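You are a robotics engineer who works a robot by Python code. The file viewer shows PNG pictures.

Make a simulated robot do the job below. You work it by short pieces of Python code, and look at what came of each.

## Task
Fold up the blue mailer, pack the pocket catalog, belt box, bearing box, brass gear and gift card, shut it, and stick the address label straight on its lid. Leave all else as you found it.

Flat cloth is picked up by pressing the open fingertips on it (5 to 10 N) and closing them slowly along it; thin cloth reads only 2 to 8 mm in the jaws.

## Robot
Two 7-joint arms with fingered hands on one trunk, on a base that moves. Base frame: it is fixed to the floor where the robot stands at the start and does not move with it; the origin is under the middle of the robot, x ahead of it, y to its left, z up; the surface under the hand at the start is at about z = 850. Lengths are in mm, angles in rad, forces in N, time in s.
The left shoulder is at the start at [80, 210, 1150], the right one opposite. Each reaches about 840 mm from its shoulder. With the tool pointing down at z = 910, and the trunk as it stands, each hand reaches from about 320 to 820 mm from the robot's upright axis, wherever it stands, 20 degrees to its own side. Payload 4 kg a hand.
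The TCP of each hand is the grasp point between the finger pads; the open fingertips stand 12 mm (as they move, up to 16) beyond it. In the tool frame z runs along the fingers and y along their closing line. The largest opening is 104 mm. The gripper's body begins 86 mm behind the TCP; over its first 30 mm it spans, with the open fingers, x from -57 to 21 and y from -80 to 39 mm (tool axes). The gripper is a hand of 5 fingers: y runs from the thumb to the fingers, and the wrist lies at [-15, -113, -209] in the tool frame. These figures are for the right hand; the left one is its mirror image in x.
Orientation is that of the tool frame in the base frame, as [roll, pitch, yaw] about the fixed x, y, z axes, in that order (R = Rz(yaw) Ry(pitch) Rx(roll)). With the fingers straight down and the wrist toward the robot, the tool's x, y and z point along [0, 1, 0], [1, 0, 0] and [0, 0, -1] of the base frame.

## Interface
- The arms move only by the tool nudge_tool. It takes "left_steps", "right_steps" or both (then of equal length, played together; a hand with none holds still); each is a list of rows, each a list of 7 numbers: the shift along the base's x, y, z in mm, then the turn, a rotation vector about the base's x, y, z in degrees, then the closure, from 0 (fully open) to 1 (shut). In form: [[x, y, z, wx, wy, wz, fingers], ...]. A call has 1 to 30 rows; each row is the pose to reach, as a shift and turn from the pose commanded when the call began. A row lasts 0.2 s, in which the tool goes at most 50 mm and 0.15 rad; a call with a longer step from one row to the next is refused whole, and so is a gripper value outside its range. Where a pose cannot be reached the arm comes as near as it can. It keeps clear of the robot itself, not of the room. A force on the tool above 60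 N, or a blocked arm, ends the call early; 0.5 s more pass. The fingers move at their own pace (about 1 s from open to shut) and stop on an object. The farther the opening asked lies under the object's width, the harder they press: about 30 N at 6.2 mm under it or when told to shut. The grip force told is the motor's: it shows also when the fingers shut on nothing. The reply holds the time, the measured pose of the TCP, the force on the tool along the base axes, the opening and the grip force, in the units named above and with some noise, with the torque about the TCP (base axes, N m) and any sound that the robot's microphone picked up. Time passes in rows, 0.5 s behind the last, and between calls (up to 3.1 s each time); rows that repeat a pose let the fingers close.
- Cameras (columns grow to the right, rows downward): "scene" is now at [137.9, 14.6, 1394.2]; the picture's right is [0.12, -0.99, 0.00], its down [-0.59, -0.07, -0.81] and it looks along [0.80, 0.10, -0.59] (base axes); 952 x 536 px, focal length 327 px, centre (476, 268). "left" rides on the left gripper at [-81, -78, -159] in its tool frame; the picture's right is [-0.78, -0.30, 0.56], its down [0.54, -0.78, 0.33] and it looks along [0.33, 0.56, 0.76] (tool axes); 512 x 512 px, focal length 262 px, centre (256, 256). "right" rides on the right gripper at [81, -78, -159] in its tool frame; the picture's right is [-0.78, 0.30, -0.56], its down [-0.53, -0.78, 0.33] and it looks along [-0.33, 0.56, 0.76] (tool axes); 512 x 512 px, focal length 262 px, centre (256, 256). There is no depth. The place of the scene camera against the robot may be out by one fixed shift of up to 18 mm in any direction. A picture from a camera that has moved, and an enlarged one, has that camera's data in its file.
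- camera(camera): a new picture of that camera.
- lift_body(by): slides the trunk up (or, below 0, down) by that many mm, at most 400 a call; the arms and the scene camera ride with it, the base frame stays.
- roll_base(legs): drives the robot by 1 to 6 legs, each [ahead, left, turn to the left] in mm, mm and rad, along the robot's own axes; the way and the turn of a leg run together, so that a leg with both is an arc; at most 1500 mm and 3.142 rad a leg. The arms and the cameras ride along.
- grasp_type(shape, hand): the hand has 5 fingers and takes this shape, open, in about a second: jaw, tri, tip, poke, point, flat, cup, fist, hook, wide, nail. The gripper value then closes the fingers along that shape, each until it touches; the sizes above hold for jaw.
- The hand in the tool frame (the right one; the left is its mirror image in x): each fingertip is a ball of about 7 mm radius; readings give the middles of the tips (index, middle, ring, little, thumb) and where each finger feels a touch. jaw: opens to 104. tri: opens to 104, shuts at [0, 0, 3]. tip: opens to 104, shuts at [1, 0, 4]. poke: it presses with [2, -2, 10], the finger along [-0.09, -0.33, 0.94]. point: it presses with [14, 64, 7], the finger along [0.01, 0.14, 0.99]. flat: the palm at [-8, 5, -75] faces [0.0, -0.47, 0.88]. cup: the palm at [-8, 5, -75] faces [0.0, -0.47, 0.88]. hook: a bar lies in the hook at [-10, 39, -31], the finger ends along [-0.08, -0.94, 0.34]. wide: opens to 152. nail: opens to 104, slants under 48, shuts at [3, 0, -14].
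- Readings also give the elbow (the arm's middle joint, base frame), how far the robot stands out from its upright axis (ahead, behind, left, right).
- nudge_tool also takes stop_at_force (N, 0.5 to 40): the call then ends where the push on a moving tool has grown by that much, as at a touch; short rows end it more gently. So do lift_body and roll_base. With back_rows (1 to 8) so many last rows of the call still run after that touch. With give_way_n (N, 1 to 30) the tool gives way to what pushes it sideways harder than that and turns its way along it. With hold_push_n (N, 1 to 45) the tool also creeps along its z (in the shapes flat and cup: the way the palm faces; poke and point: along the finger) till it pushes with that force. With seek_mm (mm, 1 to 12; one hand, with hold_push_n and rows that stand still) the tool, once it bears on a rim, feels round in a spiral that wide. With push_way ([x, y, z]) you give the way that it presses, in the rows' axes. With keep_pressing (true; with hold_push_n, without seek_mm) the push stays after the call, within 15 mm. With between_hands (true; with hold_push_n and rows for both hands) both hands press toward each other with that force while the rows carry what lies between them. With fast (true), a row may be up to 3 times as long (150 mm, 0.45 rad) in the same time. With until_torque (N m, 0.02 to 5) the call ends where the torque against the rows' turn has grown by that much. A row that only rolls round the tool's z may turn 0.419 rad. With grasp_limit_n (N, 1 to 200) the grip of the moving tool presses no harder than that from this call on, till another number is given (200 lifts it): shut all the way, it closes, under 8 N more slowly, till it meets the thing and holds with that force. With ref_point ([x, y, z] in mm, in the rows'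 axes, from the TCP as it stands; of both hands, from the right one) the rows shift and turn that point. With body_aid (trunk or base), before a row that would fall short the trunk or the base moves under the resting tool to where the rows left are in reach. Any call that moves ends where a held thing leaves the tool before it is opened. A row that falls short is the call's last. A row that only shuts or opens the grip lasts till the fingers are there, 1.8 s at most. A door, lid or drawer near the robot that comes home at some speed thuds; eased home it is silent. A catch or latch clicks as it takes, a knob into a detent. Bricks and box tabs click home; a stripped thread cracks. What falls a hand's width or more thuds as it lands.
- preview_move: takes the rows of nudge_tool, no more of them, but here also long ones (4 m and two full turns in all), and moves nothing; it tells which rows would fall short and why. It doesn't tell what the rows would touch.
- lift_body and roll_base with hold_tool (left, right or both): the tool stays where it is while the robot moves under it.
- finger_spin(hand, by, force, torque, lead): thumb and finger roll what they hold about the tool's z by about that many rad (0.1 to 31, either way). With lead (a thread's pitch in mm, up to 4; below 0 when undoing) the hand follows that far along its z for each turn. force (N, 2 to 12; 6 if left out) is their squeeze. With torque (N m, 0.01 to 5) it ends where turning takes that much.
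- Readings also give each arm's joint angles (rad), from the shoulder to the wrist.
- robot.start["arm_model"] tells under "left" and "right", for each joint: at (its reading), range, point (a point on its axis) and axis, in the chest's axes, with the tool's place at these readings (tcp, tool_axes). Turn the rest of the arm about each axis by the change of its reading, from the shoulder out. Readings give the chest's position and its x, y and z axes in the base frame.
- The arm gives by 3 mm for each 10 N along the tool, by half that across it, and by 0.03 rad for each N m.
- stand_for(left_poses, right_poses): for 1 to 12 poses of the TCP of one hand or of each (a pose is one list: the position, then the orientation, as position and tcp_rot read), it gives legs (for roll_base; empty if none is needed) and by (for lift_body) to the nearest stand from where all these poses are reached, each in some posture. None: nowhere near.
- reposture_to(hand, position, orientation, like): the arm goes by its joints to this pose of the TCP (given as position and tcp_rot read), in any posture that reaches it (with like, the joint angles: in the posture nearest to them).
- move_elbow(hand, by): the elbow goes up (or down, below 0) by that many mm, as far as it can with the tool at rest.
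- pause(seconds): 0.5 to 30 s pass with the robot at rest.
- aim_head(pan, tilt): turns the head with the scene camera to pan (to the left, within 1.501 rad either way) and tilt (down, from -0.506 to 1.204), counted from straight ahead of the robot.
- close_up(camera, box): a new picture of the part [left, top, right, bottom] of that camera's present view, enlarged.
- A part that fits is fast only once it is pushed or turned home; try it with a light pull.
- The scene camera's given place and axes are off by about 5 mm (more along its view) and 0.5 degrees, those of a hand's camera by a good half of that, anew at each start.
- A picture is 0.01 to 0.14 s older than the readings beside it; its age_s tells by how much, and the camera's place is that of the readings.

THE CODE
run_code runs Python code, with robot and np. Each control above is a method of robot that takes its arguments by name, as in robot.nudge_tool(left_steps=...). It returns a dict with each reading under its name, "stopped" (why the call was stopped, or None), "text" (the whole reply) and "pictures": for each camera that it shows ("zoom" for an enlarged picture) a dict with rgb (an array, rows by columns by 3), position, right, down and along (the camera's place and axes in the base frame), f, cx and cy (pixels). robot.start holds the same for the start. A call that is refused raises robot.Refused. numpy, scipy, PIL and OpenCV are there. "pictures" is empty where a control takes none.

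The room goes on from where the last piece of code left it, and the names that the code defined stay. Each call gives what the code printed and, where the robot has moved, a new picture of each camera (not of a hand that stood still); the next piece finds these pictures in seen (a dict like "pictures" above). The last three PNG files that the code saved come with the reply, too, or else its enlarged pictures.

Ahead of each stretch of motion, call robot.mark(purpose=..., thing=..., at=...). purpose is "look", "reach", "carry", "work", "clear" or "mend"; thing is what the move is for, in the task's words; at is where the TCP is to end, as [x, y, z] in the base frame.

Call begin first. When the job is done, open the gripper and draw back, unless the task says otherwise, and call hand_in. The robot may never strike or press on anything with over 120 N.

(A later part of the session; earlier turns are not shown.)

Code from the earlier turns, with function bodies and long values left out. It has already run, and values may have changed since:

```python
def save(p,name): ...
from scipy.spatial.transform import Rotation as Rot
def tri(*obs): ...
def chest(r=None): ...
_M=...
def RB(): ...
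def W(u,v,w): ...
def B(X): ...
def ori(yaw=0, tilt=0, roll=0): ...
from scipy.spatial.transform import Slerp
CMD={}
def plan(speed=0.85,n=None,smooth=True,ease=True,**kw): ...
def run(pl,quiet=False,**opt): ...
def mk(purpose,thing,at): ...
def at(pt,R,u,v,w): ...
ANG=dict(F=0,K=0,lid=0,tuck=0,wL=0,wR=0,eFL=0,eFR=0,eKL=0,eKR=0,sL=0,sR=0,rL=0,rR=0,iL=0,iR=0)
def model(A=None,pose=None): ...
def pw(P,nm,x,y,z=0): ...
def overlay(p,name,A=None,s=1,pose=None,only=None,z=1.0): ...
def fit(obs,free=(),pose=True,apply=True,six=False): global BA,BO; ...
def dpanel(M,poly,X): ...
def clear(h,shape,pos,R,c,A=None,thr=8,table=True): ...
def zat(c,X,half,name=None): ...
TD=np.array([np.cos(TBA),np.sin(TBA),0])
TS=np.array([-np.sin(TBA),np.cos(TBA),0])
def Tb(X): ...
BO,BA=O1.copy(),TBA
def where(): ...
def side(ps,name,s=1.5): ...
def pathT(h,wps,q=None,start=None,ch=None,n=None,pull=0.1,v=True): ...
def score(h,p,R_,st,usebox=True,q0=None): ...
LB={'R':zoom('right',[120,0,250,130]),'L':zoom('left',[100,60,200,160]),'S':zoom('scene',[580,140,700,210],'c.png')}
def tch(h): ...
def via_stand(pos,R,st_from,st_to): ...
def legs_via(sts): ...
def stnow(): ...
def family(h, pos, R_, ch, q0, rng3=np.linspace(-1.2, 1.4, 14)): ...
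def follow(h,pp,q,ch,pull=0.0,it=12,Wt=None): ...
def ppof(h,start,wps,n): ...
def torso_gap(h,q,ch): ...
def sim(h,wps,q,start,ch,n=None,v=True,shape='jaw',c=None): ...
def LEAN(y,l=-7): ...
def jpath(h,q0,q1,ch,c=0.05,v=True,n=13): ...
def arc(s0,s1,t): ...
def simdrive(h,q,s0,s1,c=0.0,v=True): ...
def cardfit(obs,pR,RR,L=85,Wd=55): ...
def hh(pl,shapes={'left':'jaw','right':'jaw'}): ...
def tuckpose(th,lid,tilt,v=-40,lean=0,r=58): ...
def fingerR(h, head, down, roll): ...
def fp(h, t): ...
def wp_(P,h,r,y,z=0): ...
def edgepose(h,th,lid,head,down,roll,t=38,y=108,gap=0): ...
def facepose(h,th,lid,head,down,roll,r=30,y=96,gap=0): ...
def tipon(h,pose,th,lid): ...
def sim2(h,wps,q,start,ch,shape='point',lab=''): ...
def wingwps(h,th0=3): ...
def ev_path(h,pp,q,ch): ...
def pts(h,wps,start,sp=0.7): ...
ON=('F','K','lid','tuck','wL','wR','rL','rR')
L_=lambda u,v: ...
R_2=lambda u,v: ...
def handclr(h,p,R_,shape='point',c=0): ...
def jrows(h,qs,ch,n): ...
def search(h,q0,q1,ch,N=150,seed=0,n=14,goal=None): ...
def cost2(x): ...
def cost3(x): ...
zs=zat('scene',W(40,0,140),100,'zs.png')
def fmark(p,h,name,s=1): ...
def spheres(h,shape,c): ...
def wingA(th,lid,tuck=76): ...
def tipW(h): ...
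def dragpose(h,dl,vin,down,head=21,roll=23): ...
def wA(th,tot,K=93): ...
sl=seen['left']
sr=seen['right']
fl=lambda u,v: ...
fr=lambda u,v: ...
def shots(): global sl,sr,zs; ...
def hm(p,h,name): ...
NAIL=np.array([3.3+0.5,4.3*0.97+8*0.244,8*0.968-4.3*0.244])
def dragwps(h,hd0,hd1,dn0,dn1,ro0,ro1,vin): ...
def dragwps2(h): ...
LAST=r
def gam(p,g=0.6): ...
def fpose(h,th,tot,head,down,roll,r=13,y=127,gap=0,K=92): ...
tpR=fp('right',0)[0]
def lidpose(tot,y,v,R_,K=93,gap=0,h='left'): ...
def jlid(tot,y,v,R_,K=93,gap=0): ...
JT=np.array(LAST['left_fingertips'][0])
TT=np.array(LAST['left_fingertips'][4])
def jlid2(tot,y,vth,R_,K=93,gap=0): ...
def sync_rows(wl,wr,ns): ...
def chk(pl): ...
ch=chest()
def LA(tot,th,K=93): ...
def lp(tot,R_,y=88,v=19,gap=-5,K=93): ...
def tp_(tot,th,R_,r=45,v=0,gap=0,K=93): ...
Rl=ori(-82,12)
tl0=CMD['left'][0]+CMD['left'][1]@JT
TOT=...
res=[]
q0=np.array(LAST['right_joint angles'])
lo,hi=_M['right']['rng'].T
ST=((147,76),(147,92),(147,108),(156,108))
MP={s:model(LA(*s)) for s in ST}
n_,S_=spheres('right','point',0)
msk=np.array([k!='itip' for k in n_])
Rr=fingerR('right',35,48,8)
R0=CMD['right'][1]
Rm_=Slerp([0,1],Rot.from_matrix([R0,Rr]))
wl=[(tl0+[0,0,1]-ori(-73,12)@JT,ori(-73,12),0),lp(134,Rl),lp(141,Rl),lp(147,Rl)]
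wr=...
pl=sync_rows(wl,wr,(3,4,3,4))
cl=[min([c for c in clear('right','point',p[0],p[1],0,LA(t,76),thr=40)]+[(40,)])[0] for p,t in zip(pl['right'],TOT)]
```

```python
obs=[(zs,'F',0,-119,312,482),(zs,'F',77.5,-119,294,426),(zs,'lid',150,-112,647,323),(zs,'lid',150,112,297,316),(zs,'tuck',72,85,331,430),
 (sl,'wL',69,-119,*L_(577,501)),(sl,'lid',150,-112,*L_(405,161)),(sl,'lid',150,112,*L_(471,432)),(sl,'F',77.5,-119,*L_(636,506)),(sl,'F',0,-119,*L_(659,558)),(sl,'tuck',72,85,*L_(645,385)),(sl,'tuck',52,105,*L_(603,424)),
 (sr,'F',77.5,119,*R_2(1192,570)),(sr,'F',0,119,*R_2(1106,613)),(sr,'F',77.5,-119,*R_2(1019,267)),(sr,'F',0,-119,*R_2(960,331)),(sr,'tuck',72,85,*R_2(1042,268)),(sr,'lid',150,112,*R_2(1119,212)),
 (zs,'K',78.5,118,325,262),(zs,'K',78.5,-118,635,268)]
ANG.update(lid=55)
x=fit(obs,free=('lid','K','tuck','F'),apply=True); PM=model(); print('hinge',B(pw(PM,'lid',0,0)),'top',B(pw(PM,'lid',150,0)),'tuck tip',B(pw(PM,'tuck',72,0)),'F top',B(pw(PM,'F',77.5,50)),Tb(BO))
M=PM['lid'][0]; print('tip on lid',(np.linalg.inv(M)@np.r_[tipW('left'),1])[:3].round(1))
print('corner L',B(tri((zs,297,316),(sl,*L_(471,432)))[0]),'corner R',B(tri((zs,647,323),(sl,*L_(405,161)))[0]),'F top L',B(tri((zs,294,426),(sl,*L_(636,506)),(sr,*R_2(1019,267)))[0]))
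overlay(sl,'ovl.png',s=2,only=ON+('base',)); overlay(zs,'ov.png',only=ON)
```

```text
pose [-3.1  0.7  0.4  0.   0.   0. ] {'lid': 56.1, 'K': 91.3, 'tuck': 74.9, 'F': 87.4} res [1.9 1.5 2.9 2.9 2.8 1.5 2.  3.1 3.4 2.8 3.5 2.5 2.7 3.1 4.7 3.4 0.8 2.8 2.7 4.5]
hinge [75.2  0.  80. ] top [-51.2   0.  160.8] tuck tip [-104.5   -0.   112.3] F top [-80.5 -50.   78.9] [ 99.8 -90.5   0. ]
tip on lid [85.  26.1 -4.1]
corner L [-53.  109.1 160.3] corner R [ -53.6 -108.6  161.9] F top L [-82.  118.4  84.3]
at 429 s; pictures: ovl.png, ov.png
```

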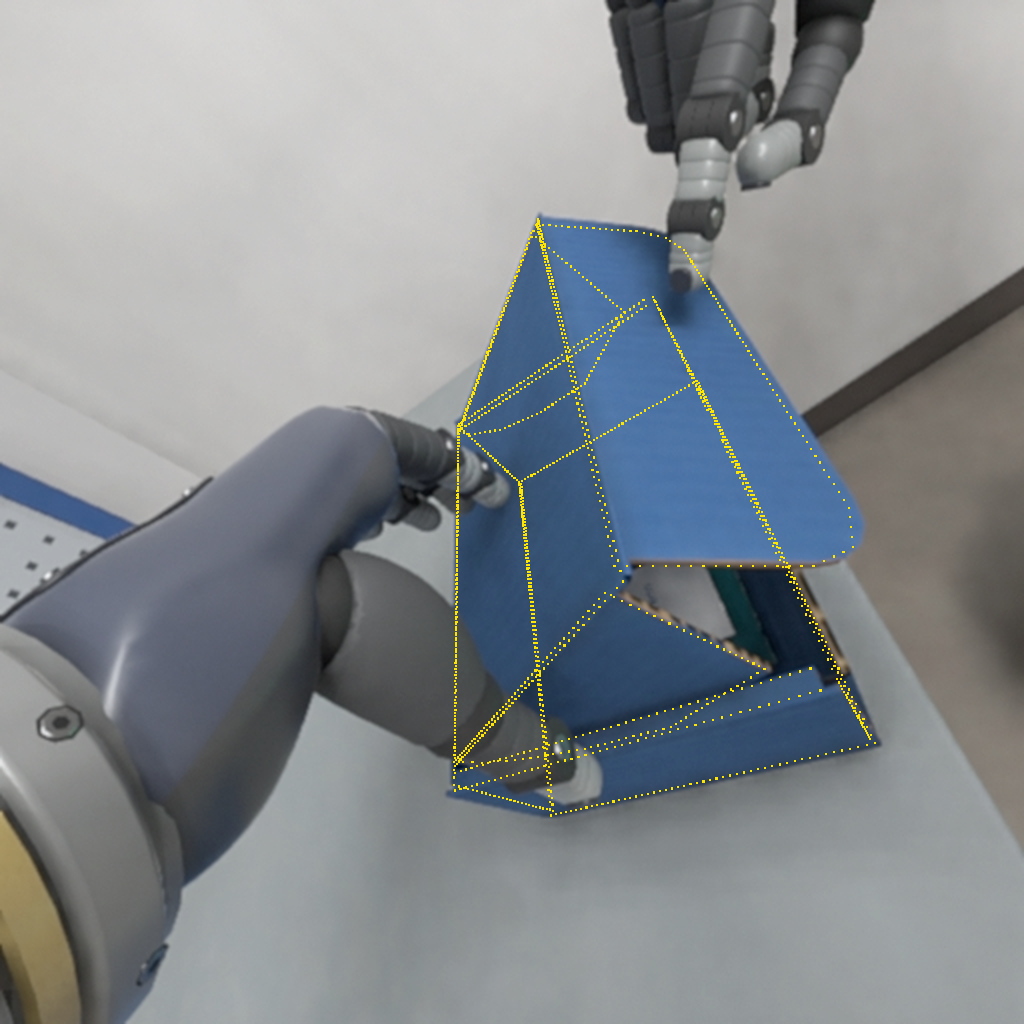

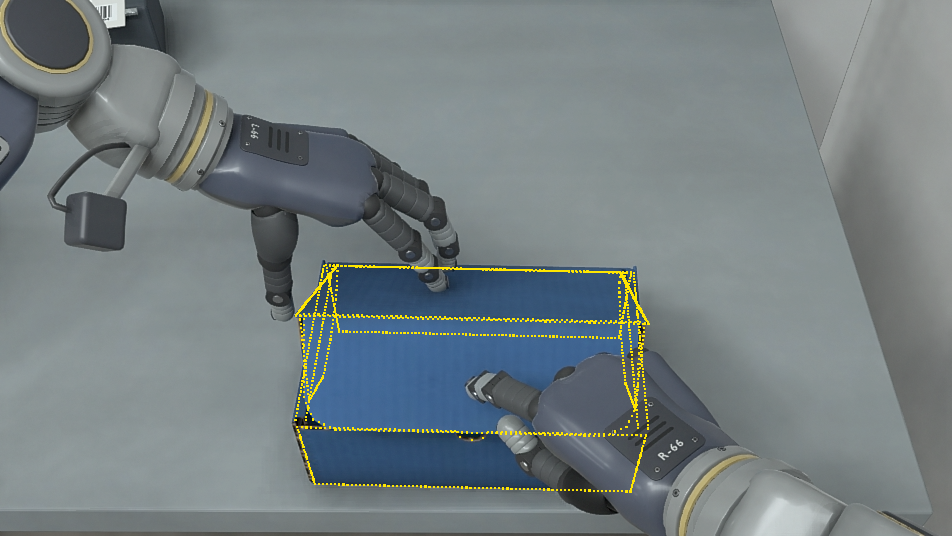

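```python
Rr=CMD['right'][1]
wr=[tp_(147.6,th,Rr,gap=g_,v=0,K=92) for th,g_ in ((75,1),(86,-1.5),(97,-3),(106,-4.5))]
print([B(w[0]+Rr@tpR).round(1).tolist() for w in wr])
mk('work','blue mailer: tuck flap',wr[-1][0])
pl=plan(right=wr,n=9); chk(pl)
r=run(pl); print(LAST['right_fingertips'][0],B(tipW('left')),B(tipW('right'))); shots()
```

```text
[[-92.0, 0.0, 136.9], [-84.8, 0.0, 128.3], [-76.7, 0.0, 122.1], [-69.0, 0.0, 118.3]]
right margin 0.35 [1.14, 0.77, -1.94, 2.07, 0.07, -0.7, 0.55] torso 97 err 0.0 maxrot 0.000 maxstep 6 card 506 table 135
t 431.0 stopped:  {}
L [  5.2  78.4 122.7] yaw -83 roll -0 tilt 12 F [ 1.3 -1.2  1. ] gap 101.1 grip 0.0 elb [-270.7  353.   240.9] q [0.57, 1.11, -1.11, 1.13, 1.7, -1.32, -1.1]
R [-101.8  -47.4   91.8] yaw 39 roll -9 tilt 28 F [-3.1  0.3  0.9] gap 96.1 grip 0.0 elb [-397.4 -433.3  176.6] q [1.17, 0.78, -1.96, 2.08, 0.06, -0.69, 0.55]
  touch left [[4.2, 27.7, 124.6], None, None, None, None]
  touch right [[-63.7, 4.9, 118.2], None, None, None, None]
[14.9, 61.6, 0.3] [  5.6  28.3 128.8] [-71.8   1.8 118. ]
at 431 s; pictures: scene, right, left, zs.png, zlr.png
```

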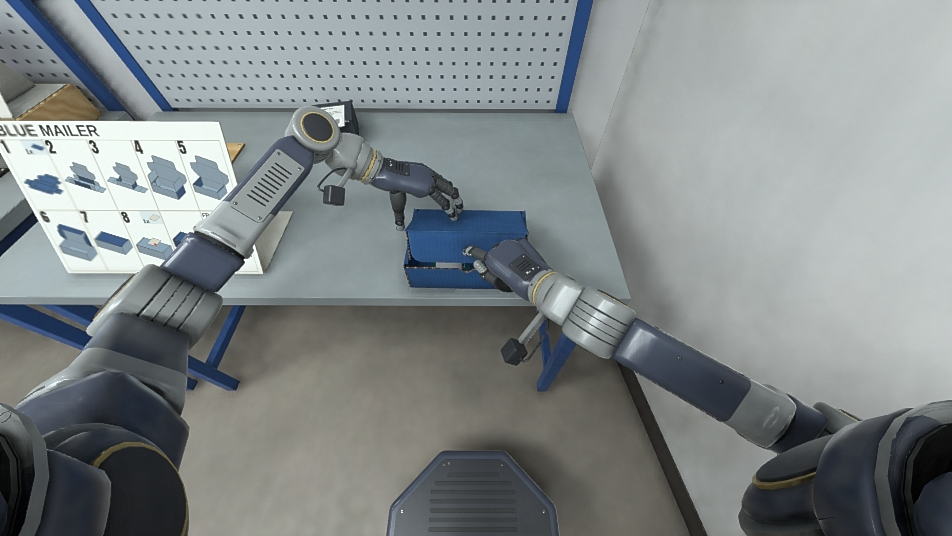

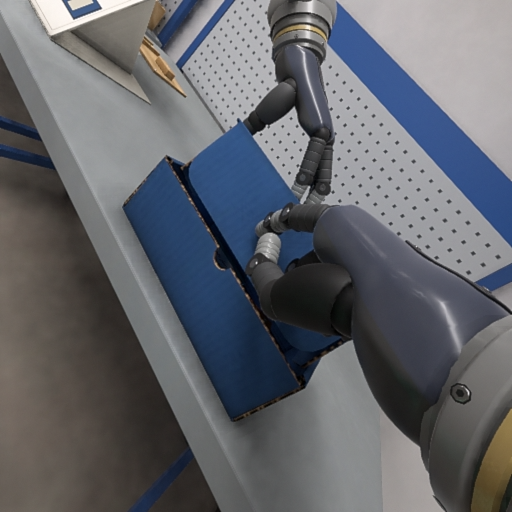

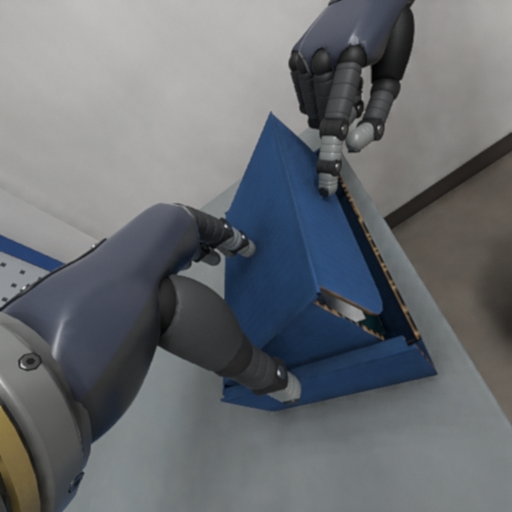

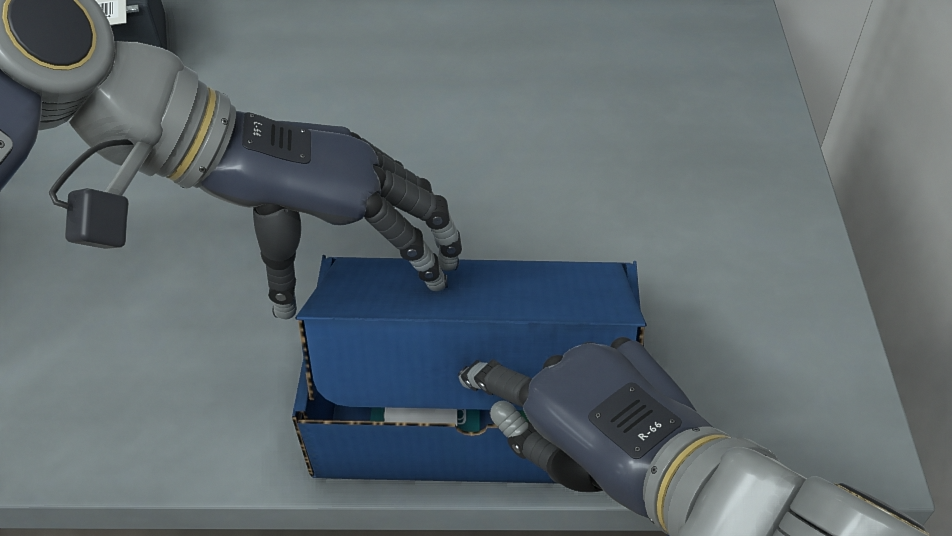

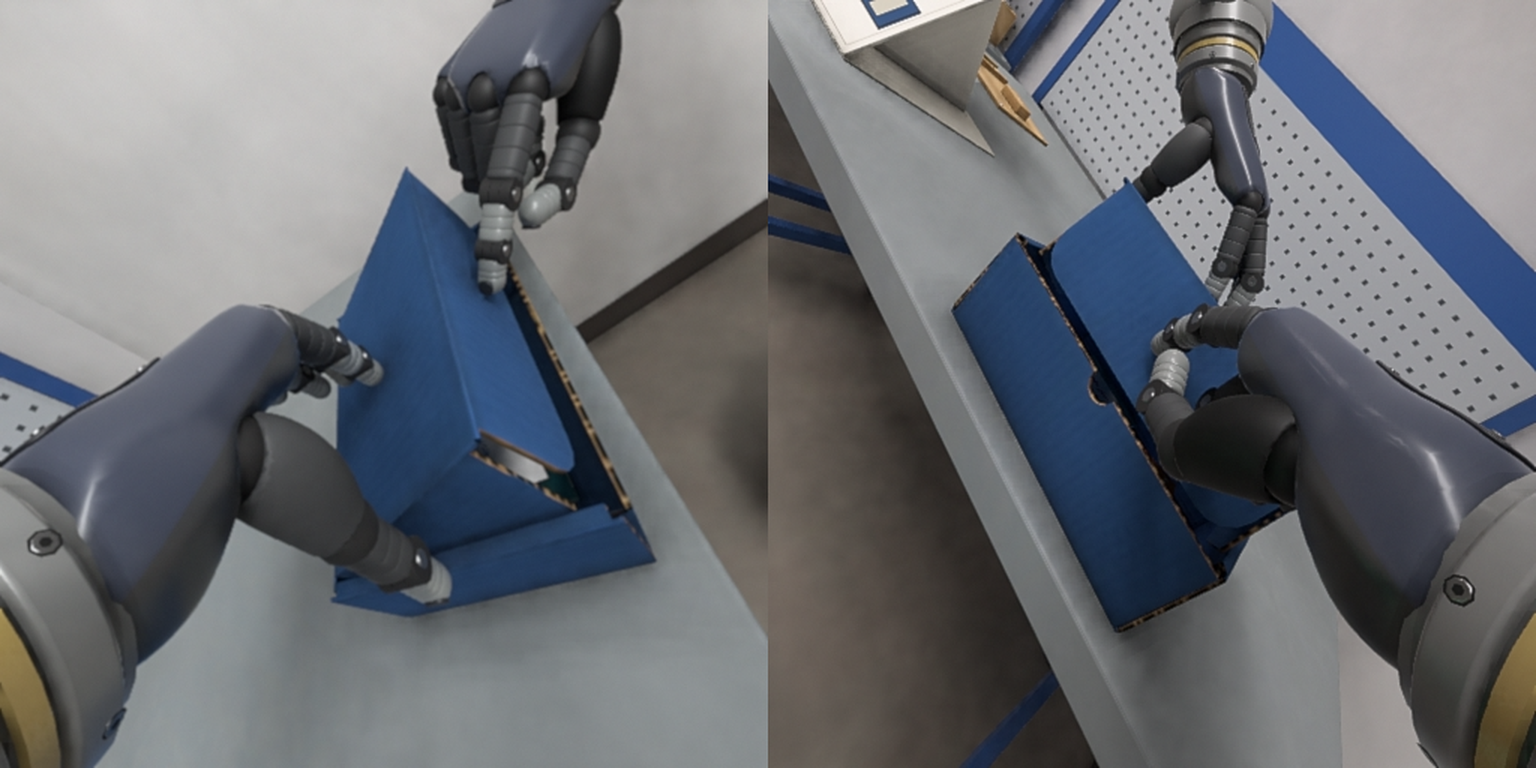

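```python
obs=[(zs,'F',0,-119,312,477),(zs,'F',77.5,-119,294,420),(zs,'lid',150,-112,646,325),(zs,'lid',150,112,296,319),(zs,'tuck',72,85,340,406),
 (sl,'wL',69,-119,*L_(574,508)),(sl,'lid',150,-112,*L_(406,168)),(sl,'lid',150,112,*L_(479,438)),(sl,'F',77.5,-119,*L_(630,509)),(sl,'F',0,-119,*L_(654,561)),(sl,'tuck',72,85,*L_(571,440)),(sl,'tuck',52,105,*L_(556,469)),
 (sr,'F',77.5,119,*R_2(1225,582)),(sr,'F',0,119,*R_2(1119,631)),(sr,'F',77.5,-119,*R_2(1018,236)),(sr,'F',0,-119,*R_2(953,310)),(sr,'lid',150,112,*R_2(1129,179)),(sr,'tuck',72,85,*R_2(1055,280)),
 (zs,'K',78.5,118,325,257),(zs,'K',78.5,-118,634,263)]
ANG.update(tuck=104)
x=fit(obs,free=('lid','K','tuck','F'),apply=True); PM=model(); print('tot',ANG['K']+ANG['lid'],'hinge',B(pw(PM,'lid',0,0)),'top',B(pw(PM,'lid',150,0)),'tuck tip',B(pw(PM,'tuck',72,0)),'F top',B(pw(PM,'F',77.5,50)),Tb(BO))
M=PM['tuck'][0]; print('tip on tuck',(np.linalg.inv(M)@np.r_[tipW('right'),1])[:3].round(1))
a1=zat('left',W(-70,60,95),60); overlay(a1,'ovl.png',s=2,only=('F','tuck','lid'))
```

```text
pose [2.  0.8 0.2 0.  0.  0. ] {'lid': 58.3, 'K': 91.0, 'tuck': 105.3, 'F': 87.4} res [2.6 2.5 3.4 1.7 4.8 0.7 2.7 3.8 2.8 1.3 1.6 1.6 2.9 2.  3.2 4.1 2.9 3.6 2.9 3.6]
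tot 149.32403091925642 hinge [75.7  0.  80. ] top [-53.4   0.  156.5] tuck tip [-72.5   0.   87.1] F top [-80.5 -50.   78.9] [101.8 -89.8   0. ]
tip on tuck [42.5  1.3 -9.5]
at 431 s; pictures: ovl.png
```

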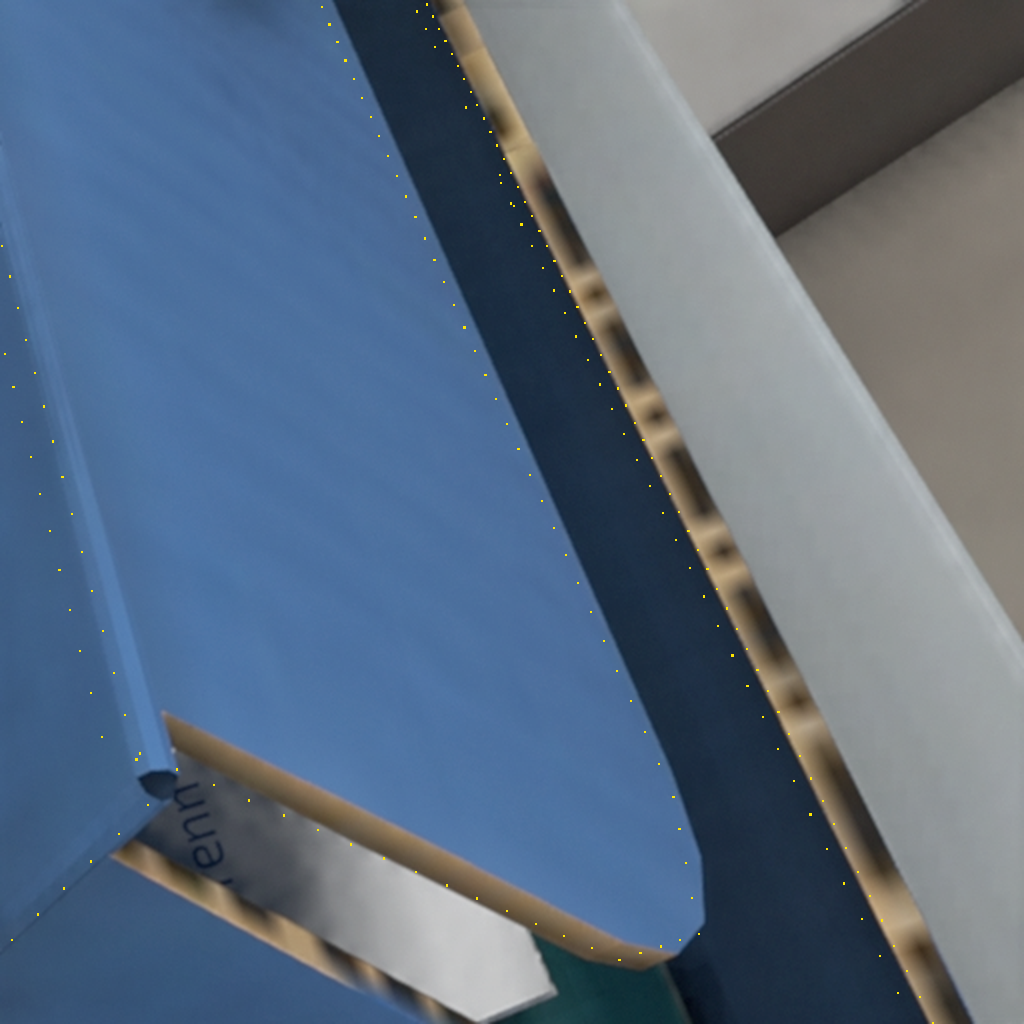

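```python
HG=np.array([75,0,80.5])
def rotH(X,deg):
    t=B(X)-HG; a=np.radians(deg); return W(HG[0]+t[0]*np.cos(a)-t[2]*np.sin(a),B(X)[1],HG[2]+t[0]*np.sin(a)+t[2]*np.cos(a))
Rl=CMD['left'][1]; Rr=CMD['right'][1]; tl0=CMD['left'][0]+Rl@JT; tr0=CMD['right'][0]+Rr@tpR
wl=[(rotH(tl0,d)-Rl@JT,Rl,0) for d in (6,11,13,16)]
t1=rotH(tr0,8.3)
wr=[(rotH(tr0,4)-Rr@tpR,Rr,0),(t1-Rr@tpR,Rr,0),(t1+RB()@[-14,0,6]-Rr@tpR,Rr,0),(t1+RB()@[-28,-10,38]-Rr@tpR,Rr,0)]
pl=sync_rows(wl,wr,(3,3,2,3)); chk(pl); print(B(t1),clear('right','point',*wr[1],LA(157.6,105,91),thr=9))
mk('work','blue mailer: lid',wl[-1][0])
r=run(pl); print(B(tipW('left')),B(tipW('right'))); shots()
```

```text
left margin 0.69 [0.6, 1.05, -1.14, 1.16, 1.67, -1.29, -1.12] torso 99 err 0.0 maxrot 0.000 maxstep 3 card 167 table 149
right margin 0.36 [1.27, 0.8, -2.04, 2.2, 0.05, -0.75, 0.56] torso 95 err 0.0 maxrot 0.000 maxstep 15 card 504 table 116
[-74.9  -0.6  96.8] [(-2, 'itip', 'tuck'), (8, 'iDIP', 'tuck')]
t 433.7 stopped:  {}
L [-9.2 78.2 99.8] yaw -83 roll -0 tilt 12 F [ 1.4 -1.2  2.5] gap 101.3 grip 0.0 elb [-281.   355.8  224.6] q [0.61, 1.04, -1.13, 1.18, 1.67, -1.3, -1.12]
R [-135.3  -58.4  107.3] yaw 39 roll -9 tilt 28 F [-0.8  0.5  0.4] gap 96.1 grip 0.1 elb [-425.8 -440.6  176.7] q [1.28, 0.79, -2.06, 2.22, 0.03, -0.75, 0.56]
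  touch left [[-9.6, 26.6, 101.2], None, None, None, None]
[ -8.1  28.1 105.9] [-103.   -10.   134.4]
at 434 s; pictures: scene, right, left, zs.png, zlr.png
```

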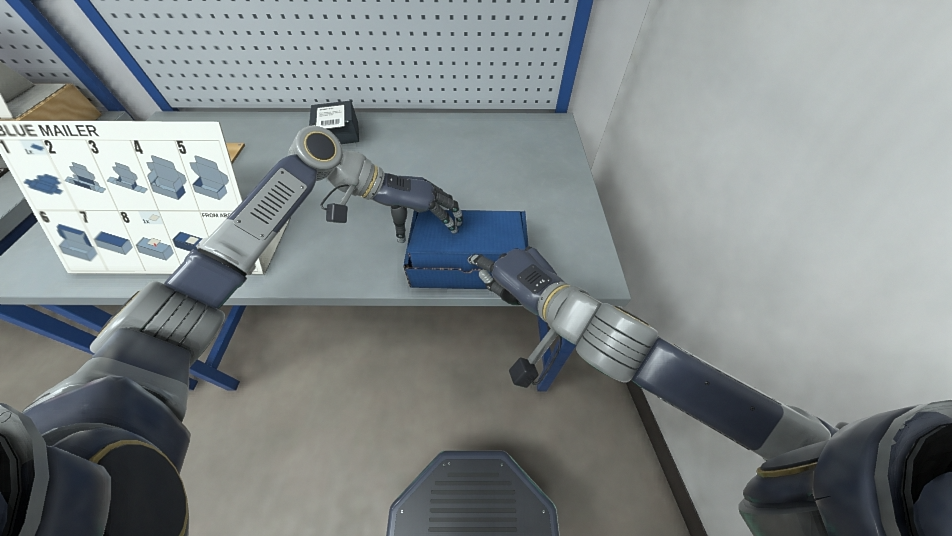

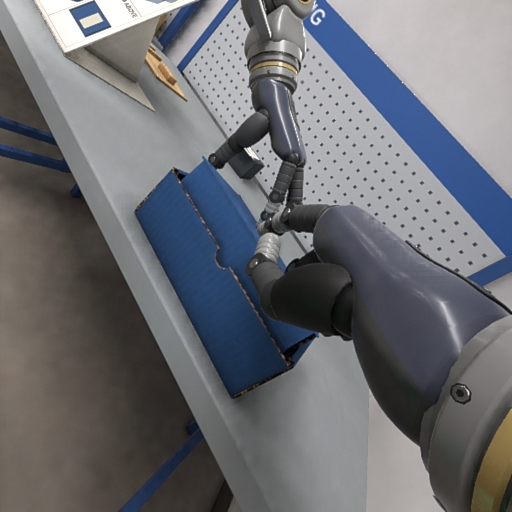

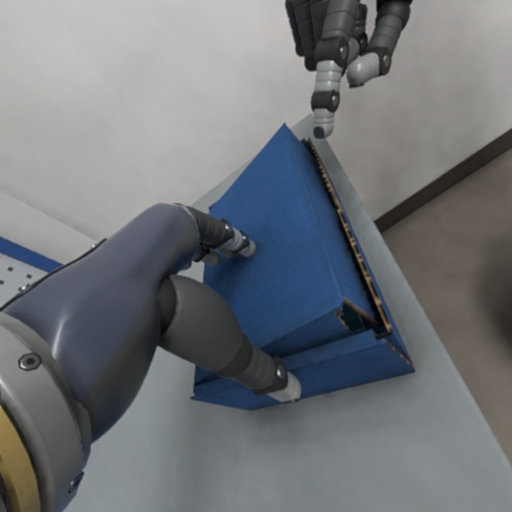

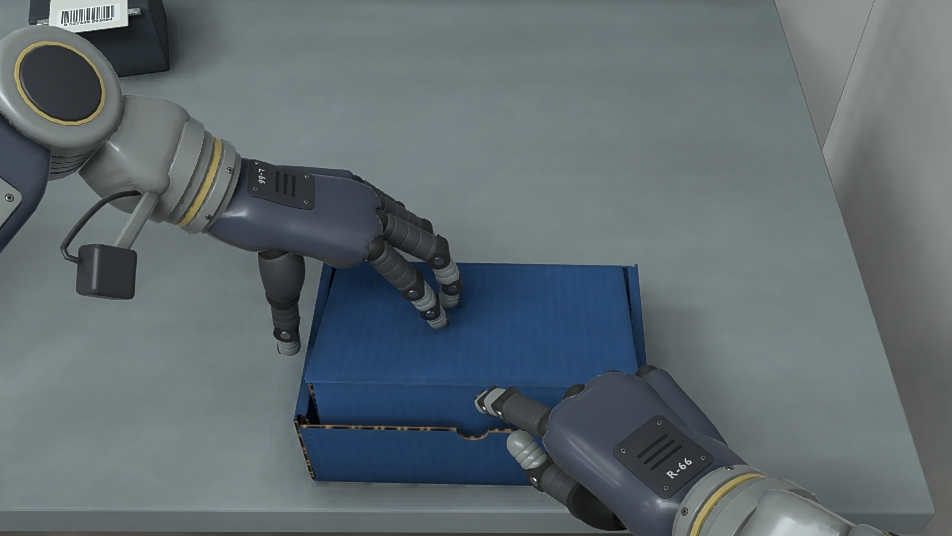

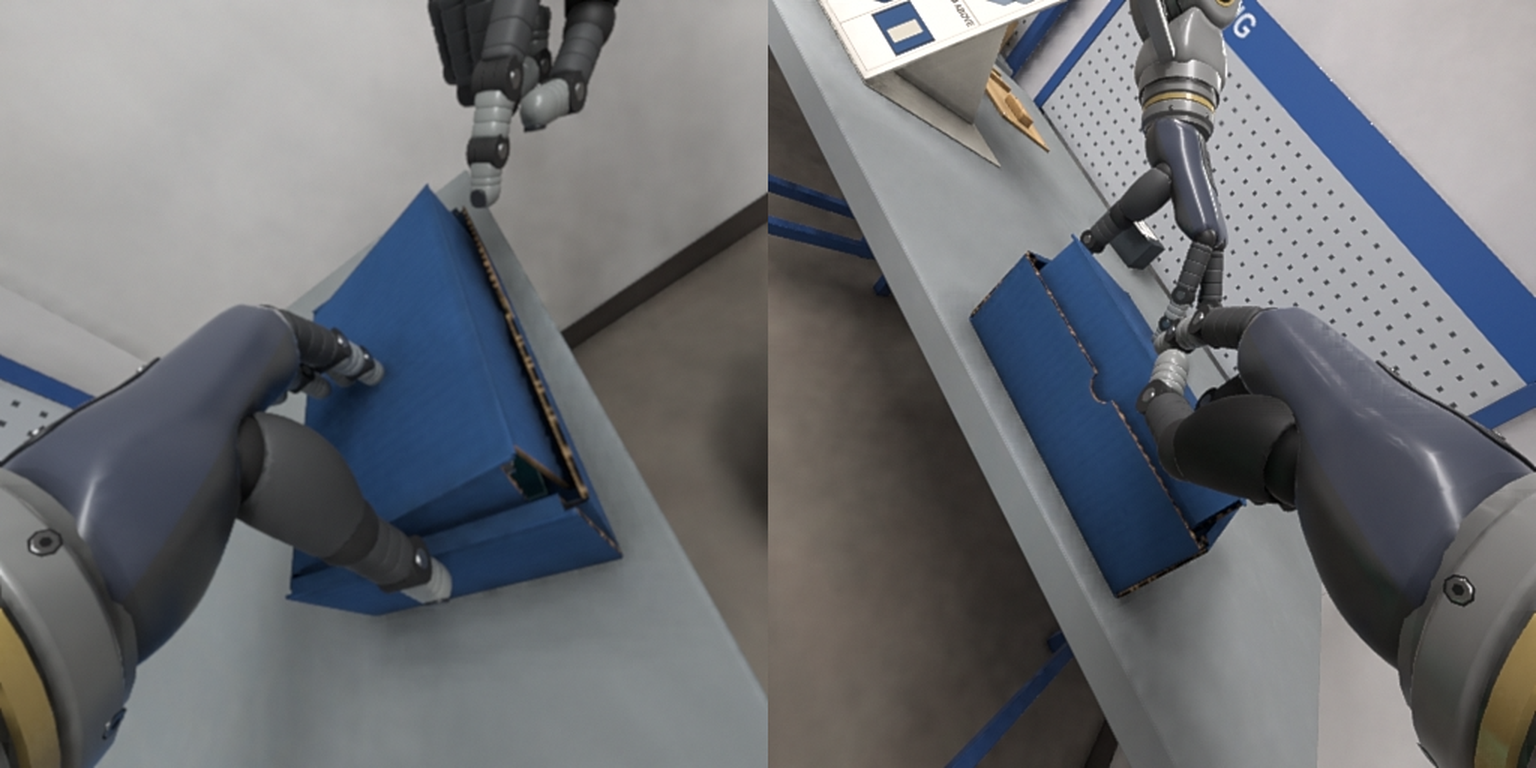

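```python
Rl=CMD['left'][1]; tl0=CMD['left'][0]+Rl@JT; R2=ori(-83,7)
Rm_=Slerp([0,1],Rot.from_matrix([Rl,R2]))
wl=[(rotH(tl0,d)-Rm_(d/17).as_matrix()@JT,Rm_(d/17).as_matrix(),0) for d in (6,12,17)]
print([B(w[0]+w[1]@JT).round(1).tolist() for w in wl],B(wl[-1][0]+wl[-1][1]@TT))
mk('work','blue mailer: lid',wl[-1][0])
r=run(plan(left=wl,n=8,ease=False),stop_at_force=12); print(B(tipW('left'))); shots()
```

```text
[[-11.2, 17.5, 99.9], [-12.8, 17.5, 90.8], [-13.4, 17.5, 83.1]] [-21.2 135.3  70.4]
t 435.8 stopped:  {}
L [-14.4  77.9  81.4] yaw -83 roll 0 tilt 8 F [1.3 1.3 5.5] gap 100.7 grip 0.0 elb [-281.5  354.5  227. ] q [0.6, 1.06, -1.19, 1.18, 1.62, -1.28, -1.09]
R [-135.7  -58.2  107.2] yaw 39 roll -9 tilt 28 F [-0.5 -0.2  0.5] gap 96.1 grip 0.0 elb [-425.1 -439.7  178.2] q [1.29, 0.79, -2.06, 2.22, 0.03, -0.75, 0.56]
  touch left [[-14.3, 27.4, 77.5], [8.3, 17.5, 78.6], None, None, None]
[-13.8  27.5  83.2]
at 436 s; pictures: scene, left, zs.png, zlr.png
```

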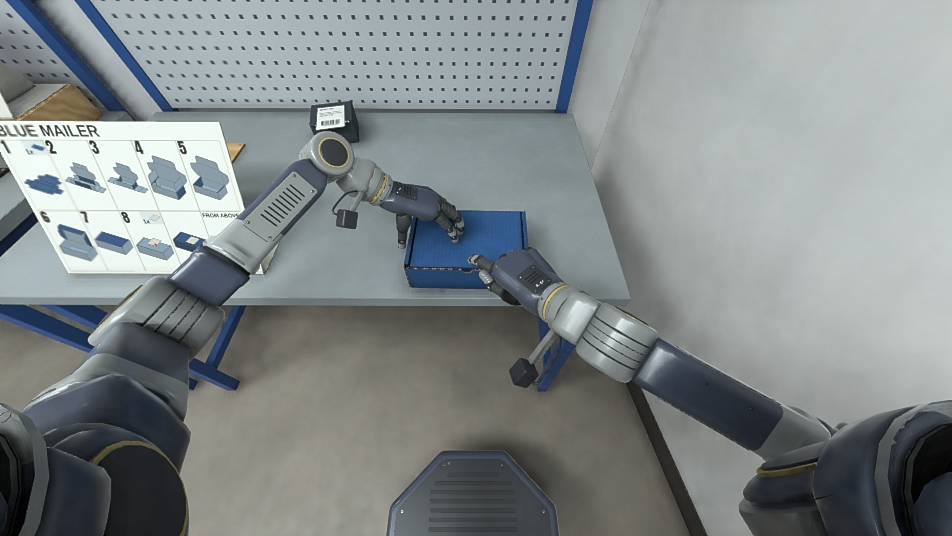

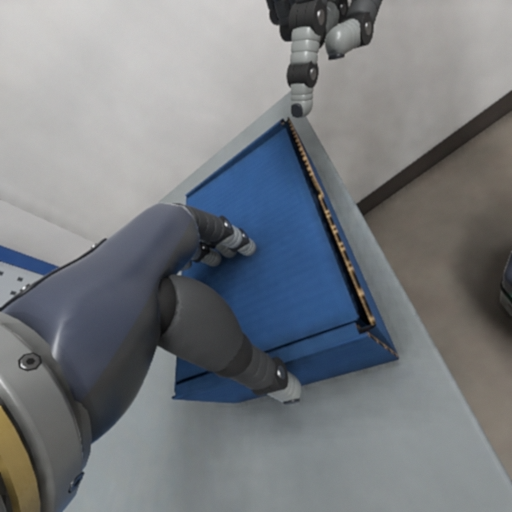

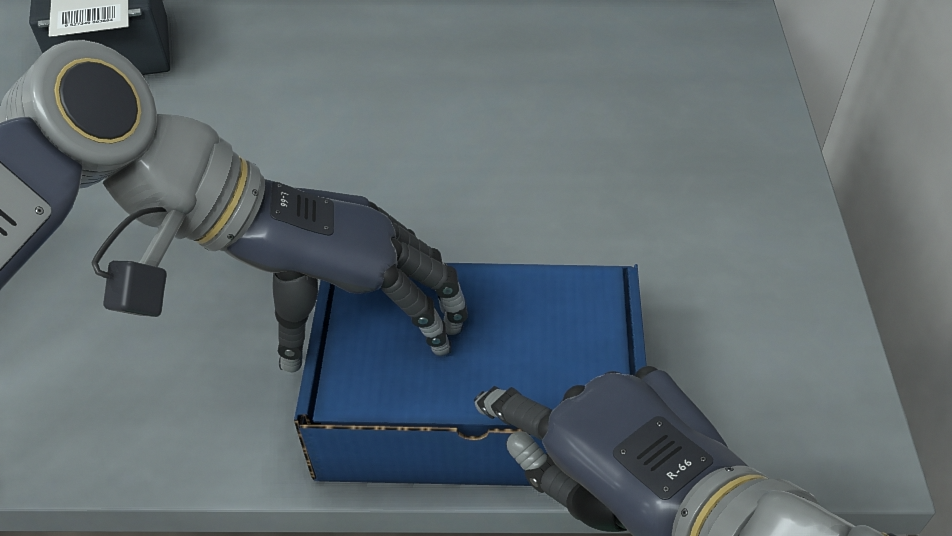

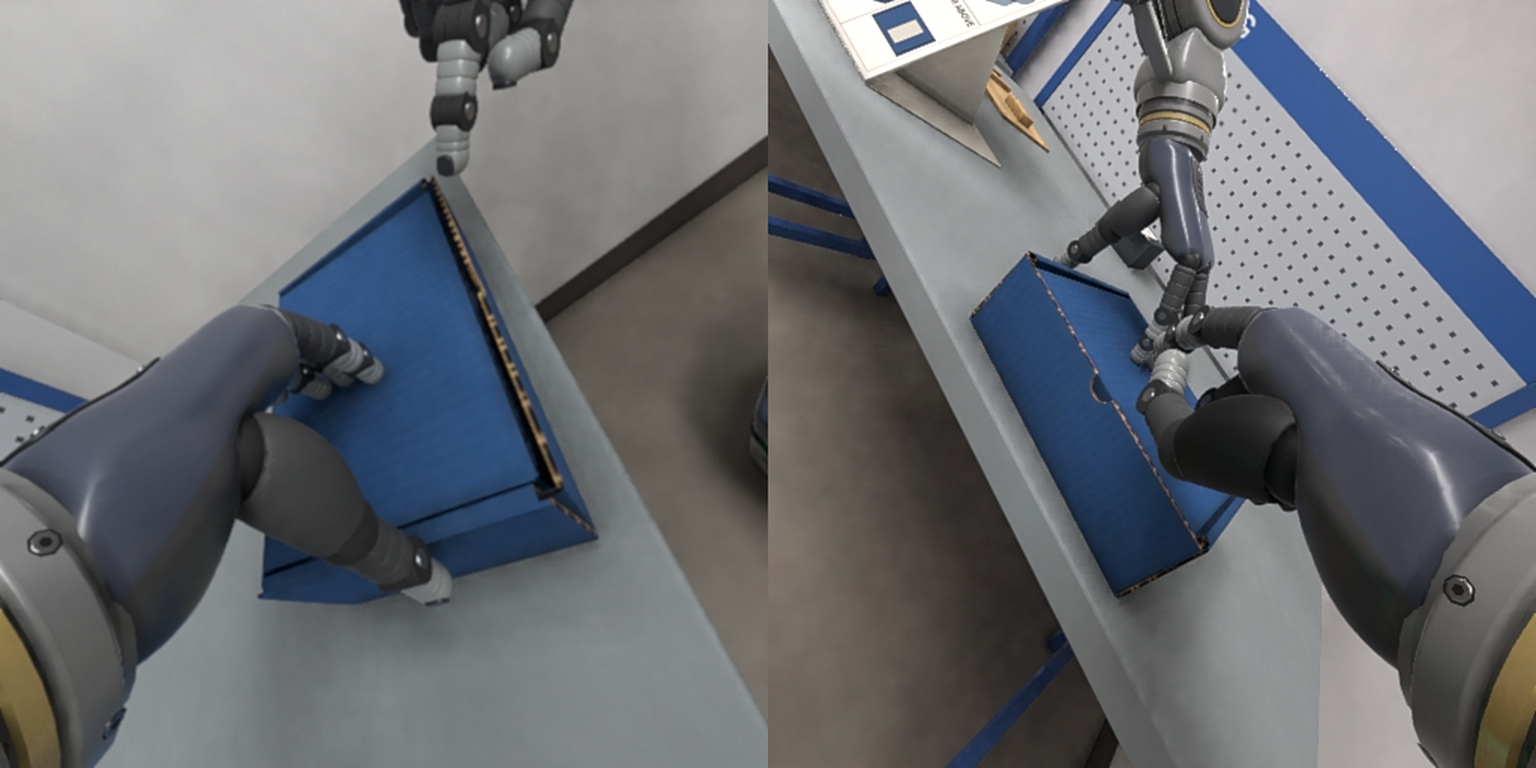

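```python
print(list(LB))
side([LB['R'],LB['L']],'lb1.png'); save(LB['S'],'lb2.png'); side([LB['R2'],LB['L2']],'lb3.png')
```

```text
['R', 'L', 'S', 'R2', 'S2', 'L2']
at 436 s; pictures: lb1.png, lb2.png, lb3.png
```

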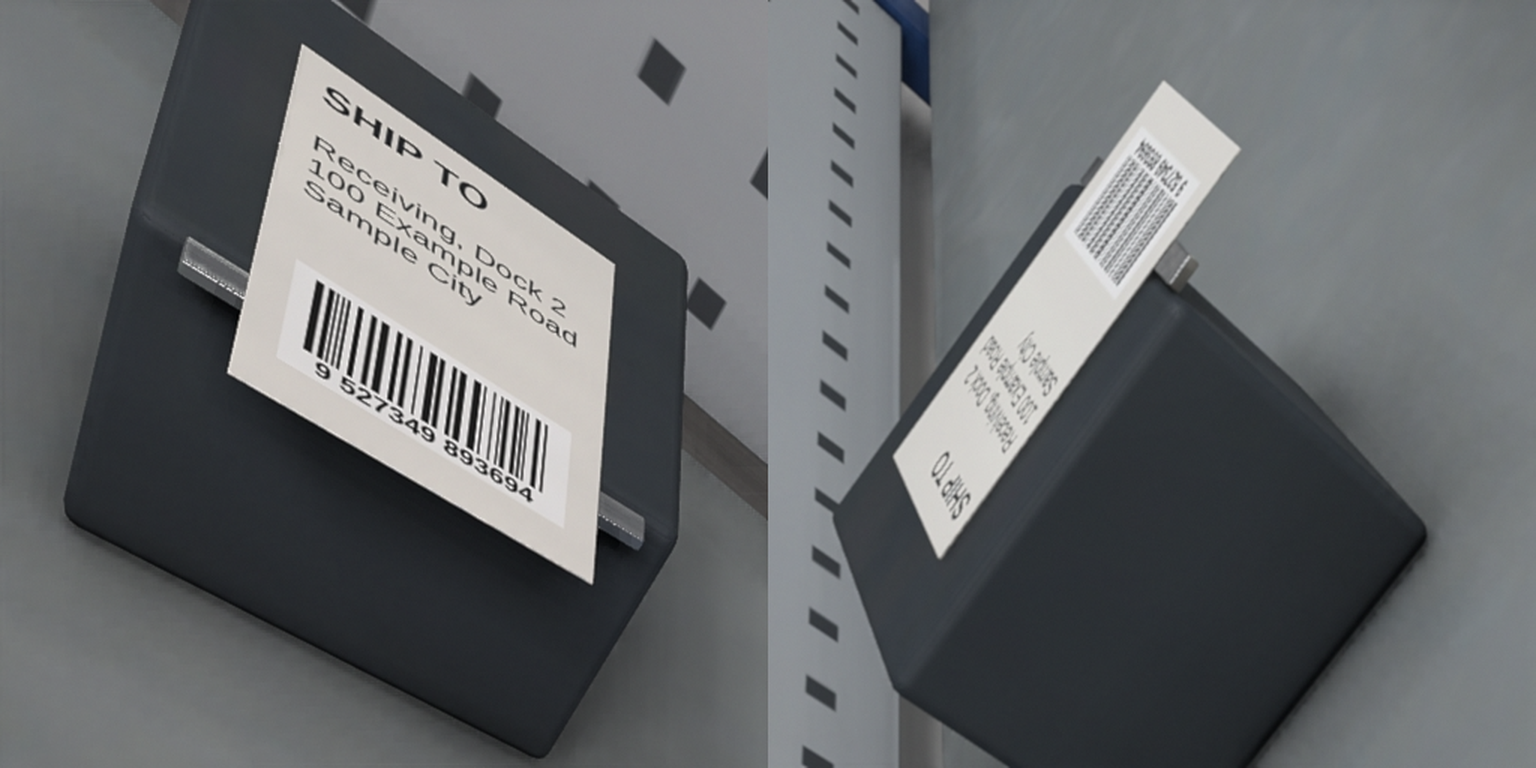

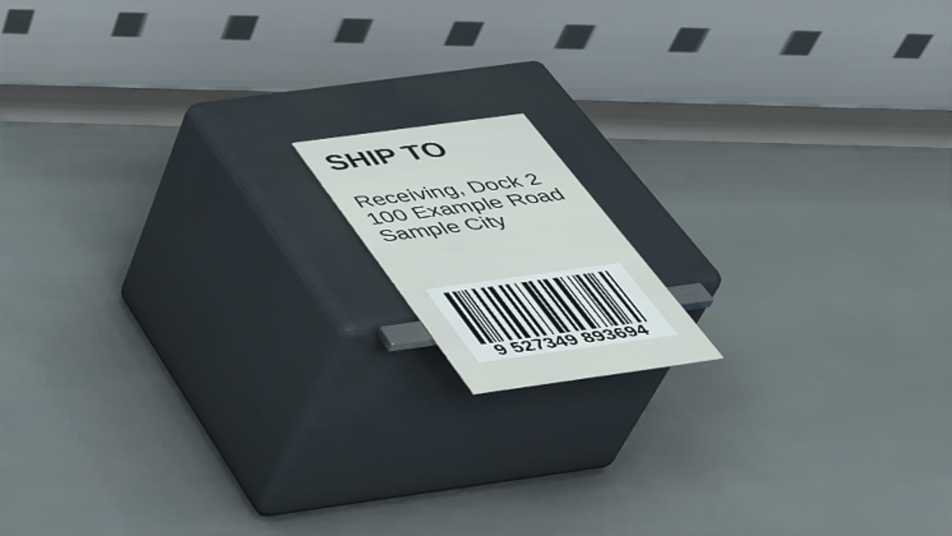

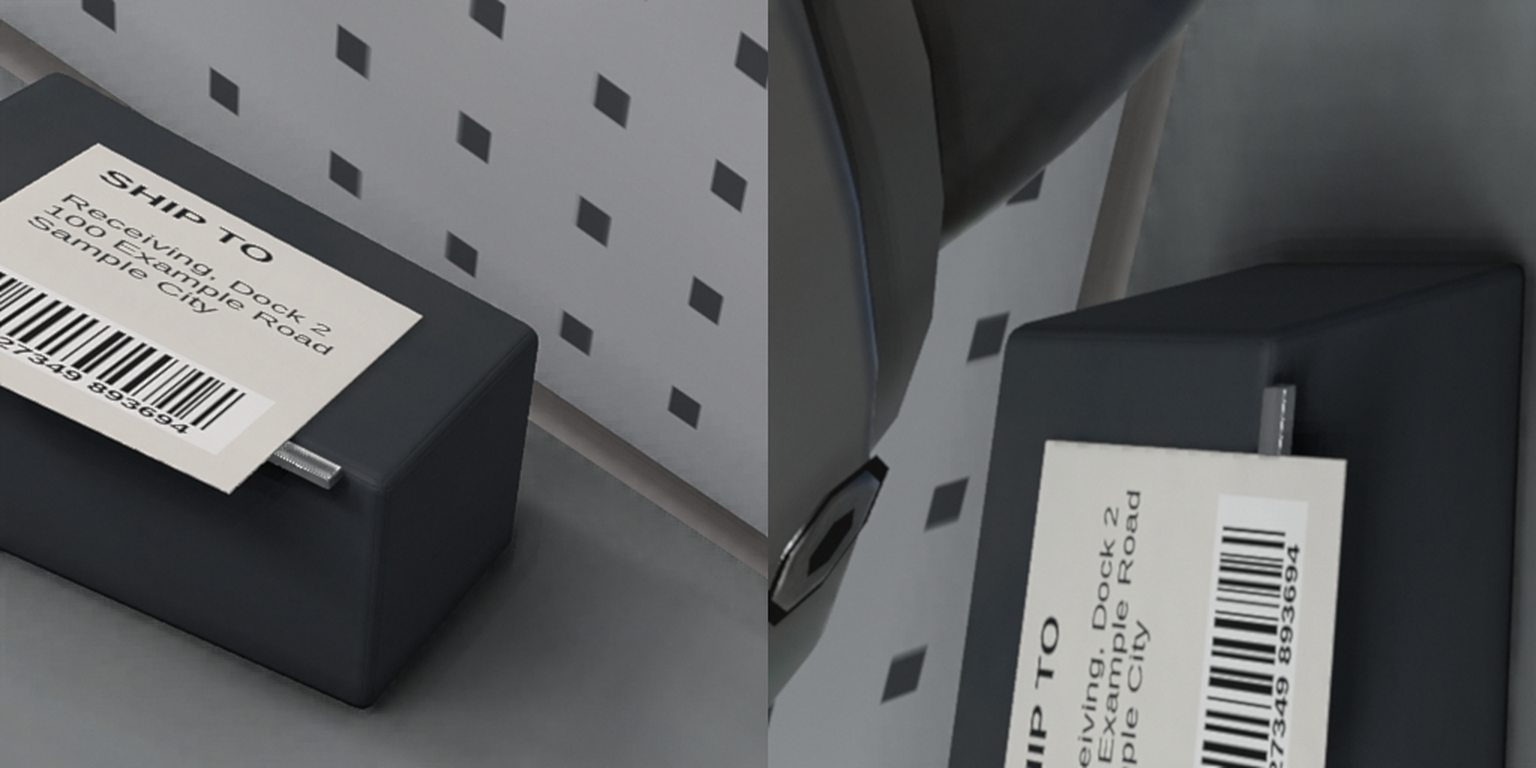

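```python
O={'TL':[(LB['R'],*L_(302,45)),(LB['L'],*R_2(939,558)),(LB['S'],292,143),(LB['R2'],*L_(100,144))],
 'TR':[(LB['R'],*L_(615,264)),(LB['L'],*R_2(893,457)),(LB['S'],523,113),(LB['R2'],*L_(422,318)),(LB['L2'],*R_2(1046,441))],
 'FR':[(LB['R'],*L_(593,583)),(LB['L'],*R_2(1163,81)),(LB['S'],723,358),(LB['R2'],*L_(230,493)),(LB['L2'],*R_2(1346,460))],
 'FL':[(LB['R'],*L_(228,373)),(LB['L'],*R_2(1240,148)),(LB['S'],474,394)],
 'barL':[(LB['R'],*L_(181,262)),(LB['L'],*R_2(1192,259)),(LB['S'],390,343)],
 'barR':[(LB['R'],*L_(641,540)),(LB['S'],713,299),(LB['R2'],*L_(330,480)),(LB['L2'],*R_2(1290,386))],
 'botFR':[(LB['R'],*L_(544,758)),(LB['S'],608,466),(LB['R2'],*L_(370,708)),(LB['L2'],*R_2(1522,266))],
 'botFL':[(LB['R'],*L_(65,513)),(LB['L'],*R_2(1427,533)),(LB['S'],262,515)],
 'topFR':[(LB['R'],*L_(678,535)),(LB['S'],720,280),(LB['R2'],*L_(380,482)),(LB['L2'],*R_2(1273,340))]}
LP={}
for k,o in O.items():
    X,res=tri(*o); LP[k]=X; print(k,Tb(X),res.round(1))
f_=(LP['TL']+LP['TR']-LP['FL']-LP['FR'])/2; s_=(LP['TL']+LP['FL']-LP['TR']-LP['FR'])/2
print('len',np.linalg.norm(f_),'wid',np.linalg.norm(s_),'yaw',np.degrees(np.arctan2(f_@TS,f_@TD)),np.degrees(np.arctan2(-s_@TD,s_@TS)),'slope',f_[2],s_[2])
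fm=(LP['FL']+LP['FR'])/2; fu=f_/np.linalg.norm(f_)
print({k:round(float((LP[k]-fm)@fu),1) for k in LP})
```

```text
TL [605.6 362.   78.2] [1.6 1.5 2.7 0.7]
TR [623.5 288.3  78.5] [1.8 1.4 3.  1.4 1.2]
FR [512.5 261.7  78.6] [1.8 1.5 2.7 1.1 1. ]
FL [494.  335.9  78.7] [1.8 1.  2.4]
barL [515.3 353.3  77.2] [1.8 1.4 2.9]
barR [541.1 256.3  76.1] [1.9 2.5 0.8 0.3]
botFR [552.3 249.6   3.6] [2.  1.6 0.7 1.2]
botFL [521.5 364.    5.7] [1.1 1.2 2.2]
topFR [551.3 250.3  75.8] [1.6 1.8 0.6 0.3]
len 114.35398402083327 wid 76.17189175196536 yaw 13.313374536643963 13.839552352286047 slope -0.2596210572081077 -0.11971510100681826
{'TL': 114.1, 'TR': 114.6, 'FR': 0.5, 'FL': -0.5, 'barL': 24.3, 'barR': 27.1, 'botFR': 36.6, 'botFL': 33.0, 'topFR': 35.6}
at 436 s; pictures: none, as the robot has not moved
```

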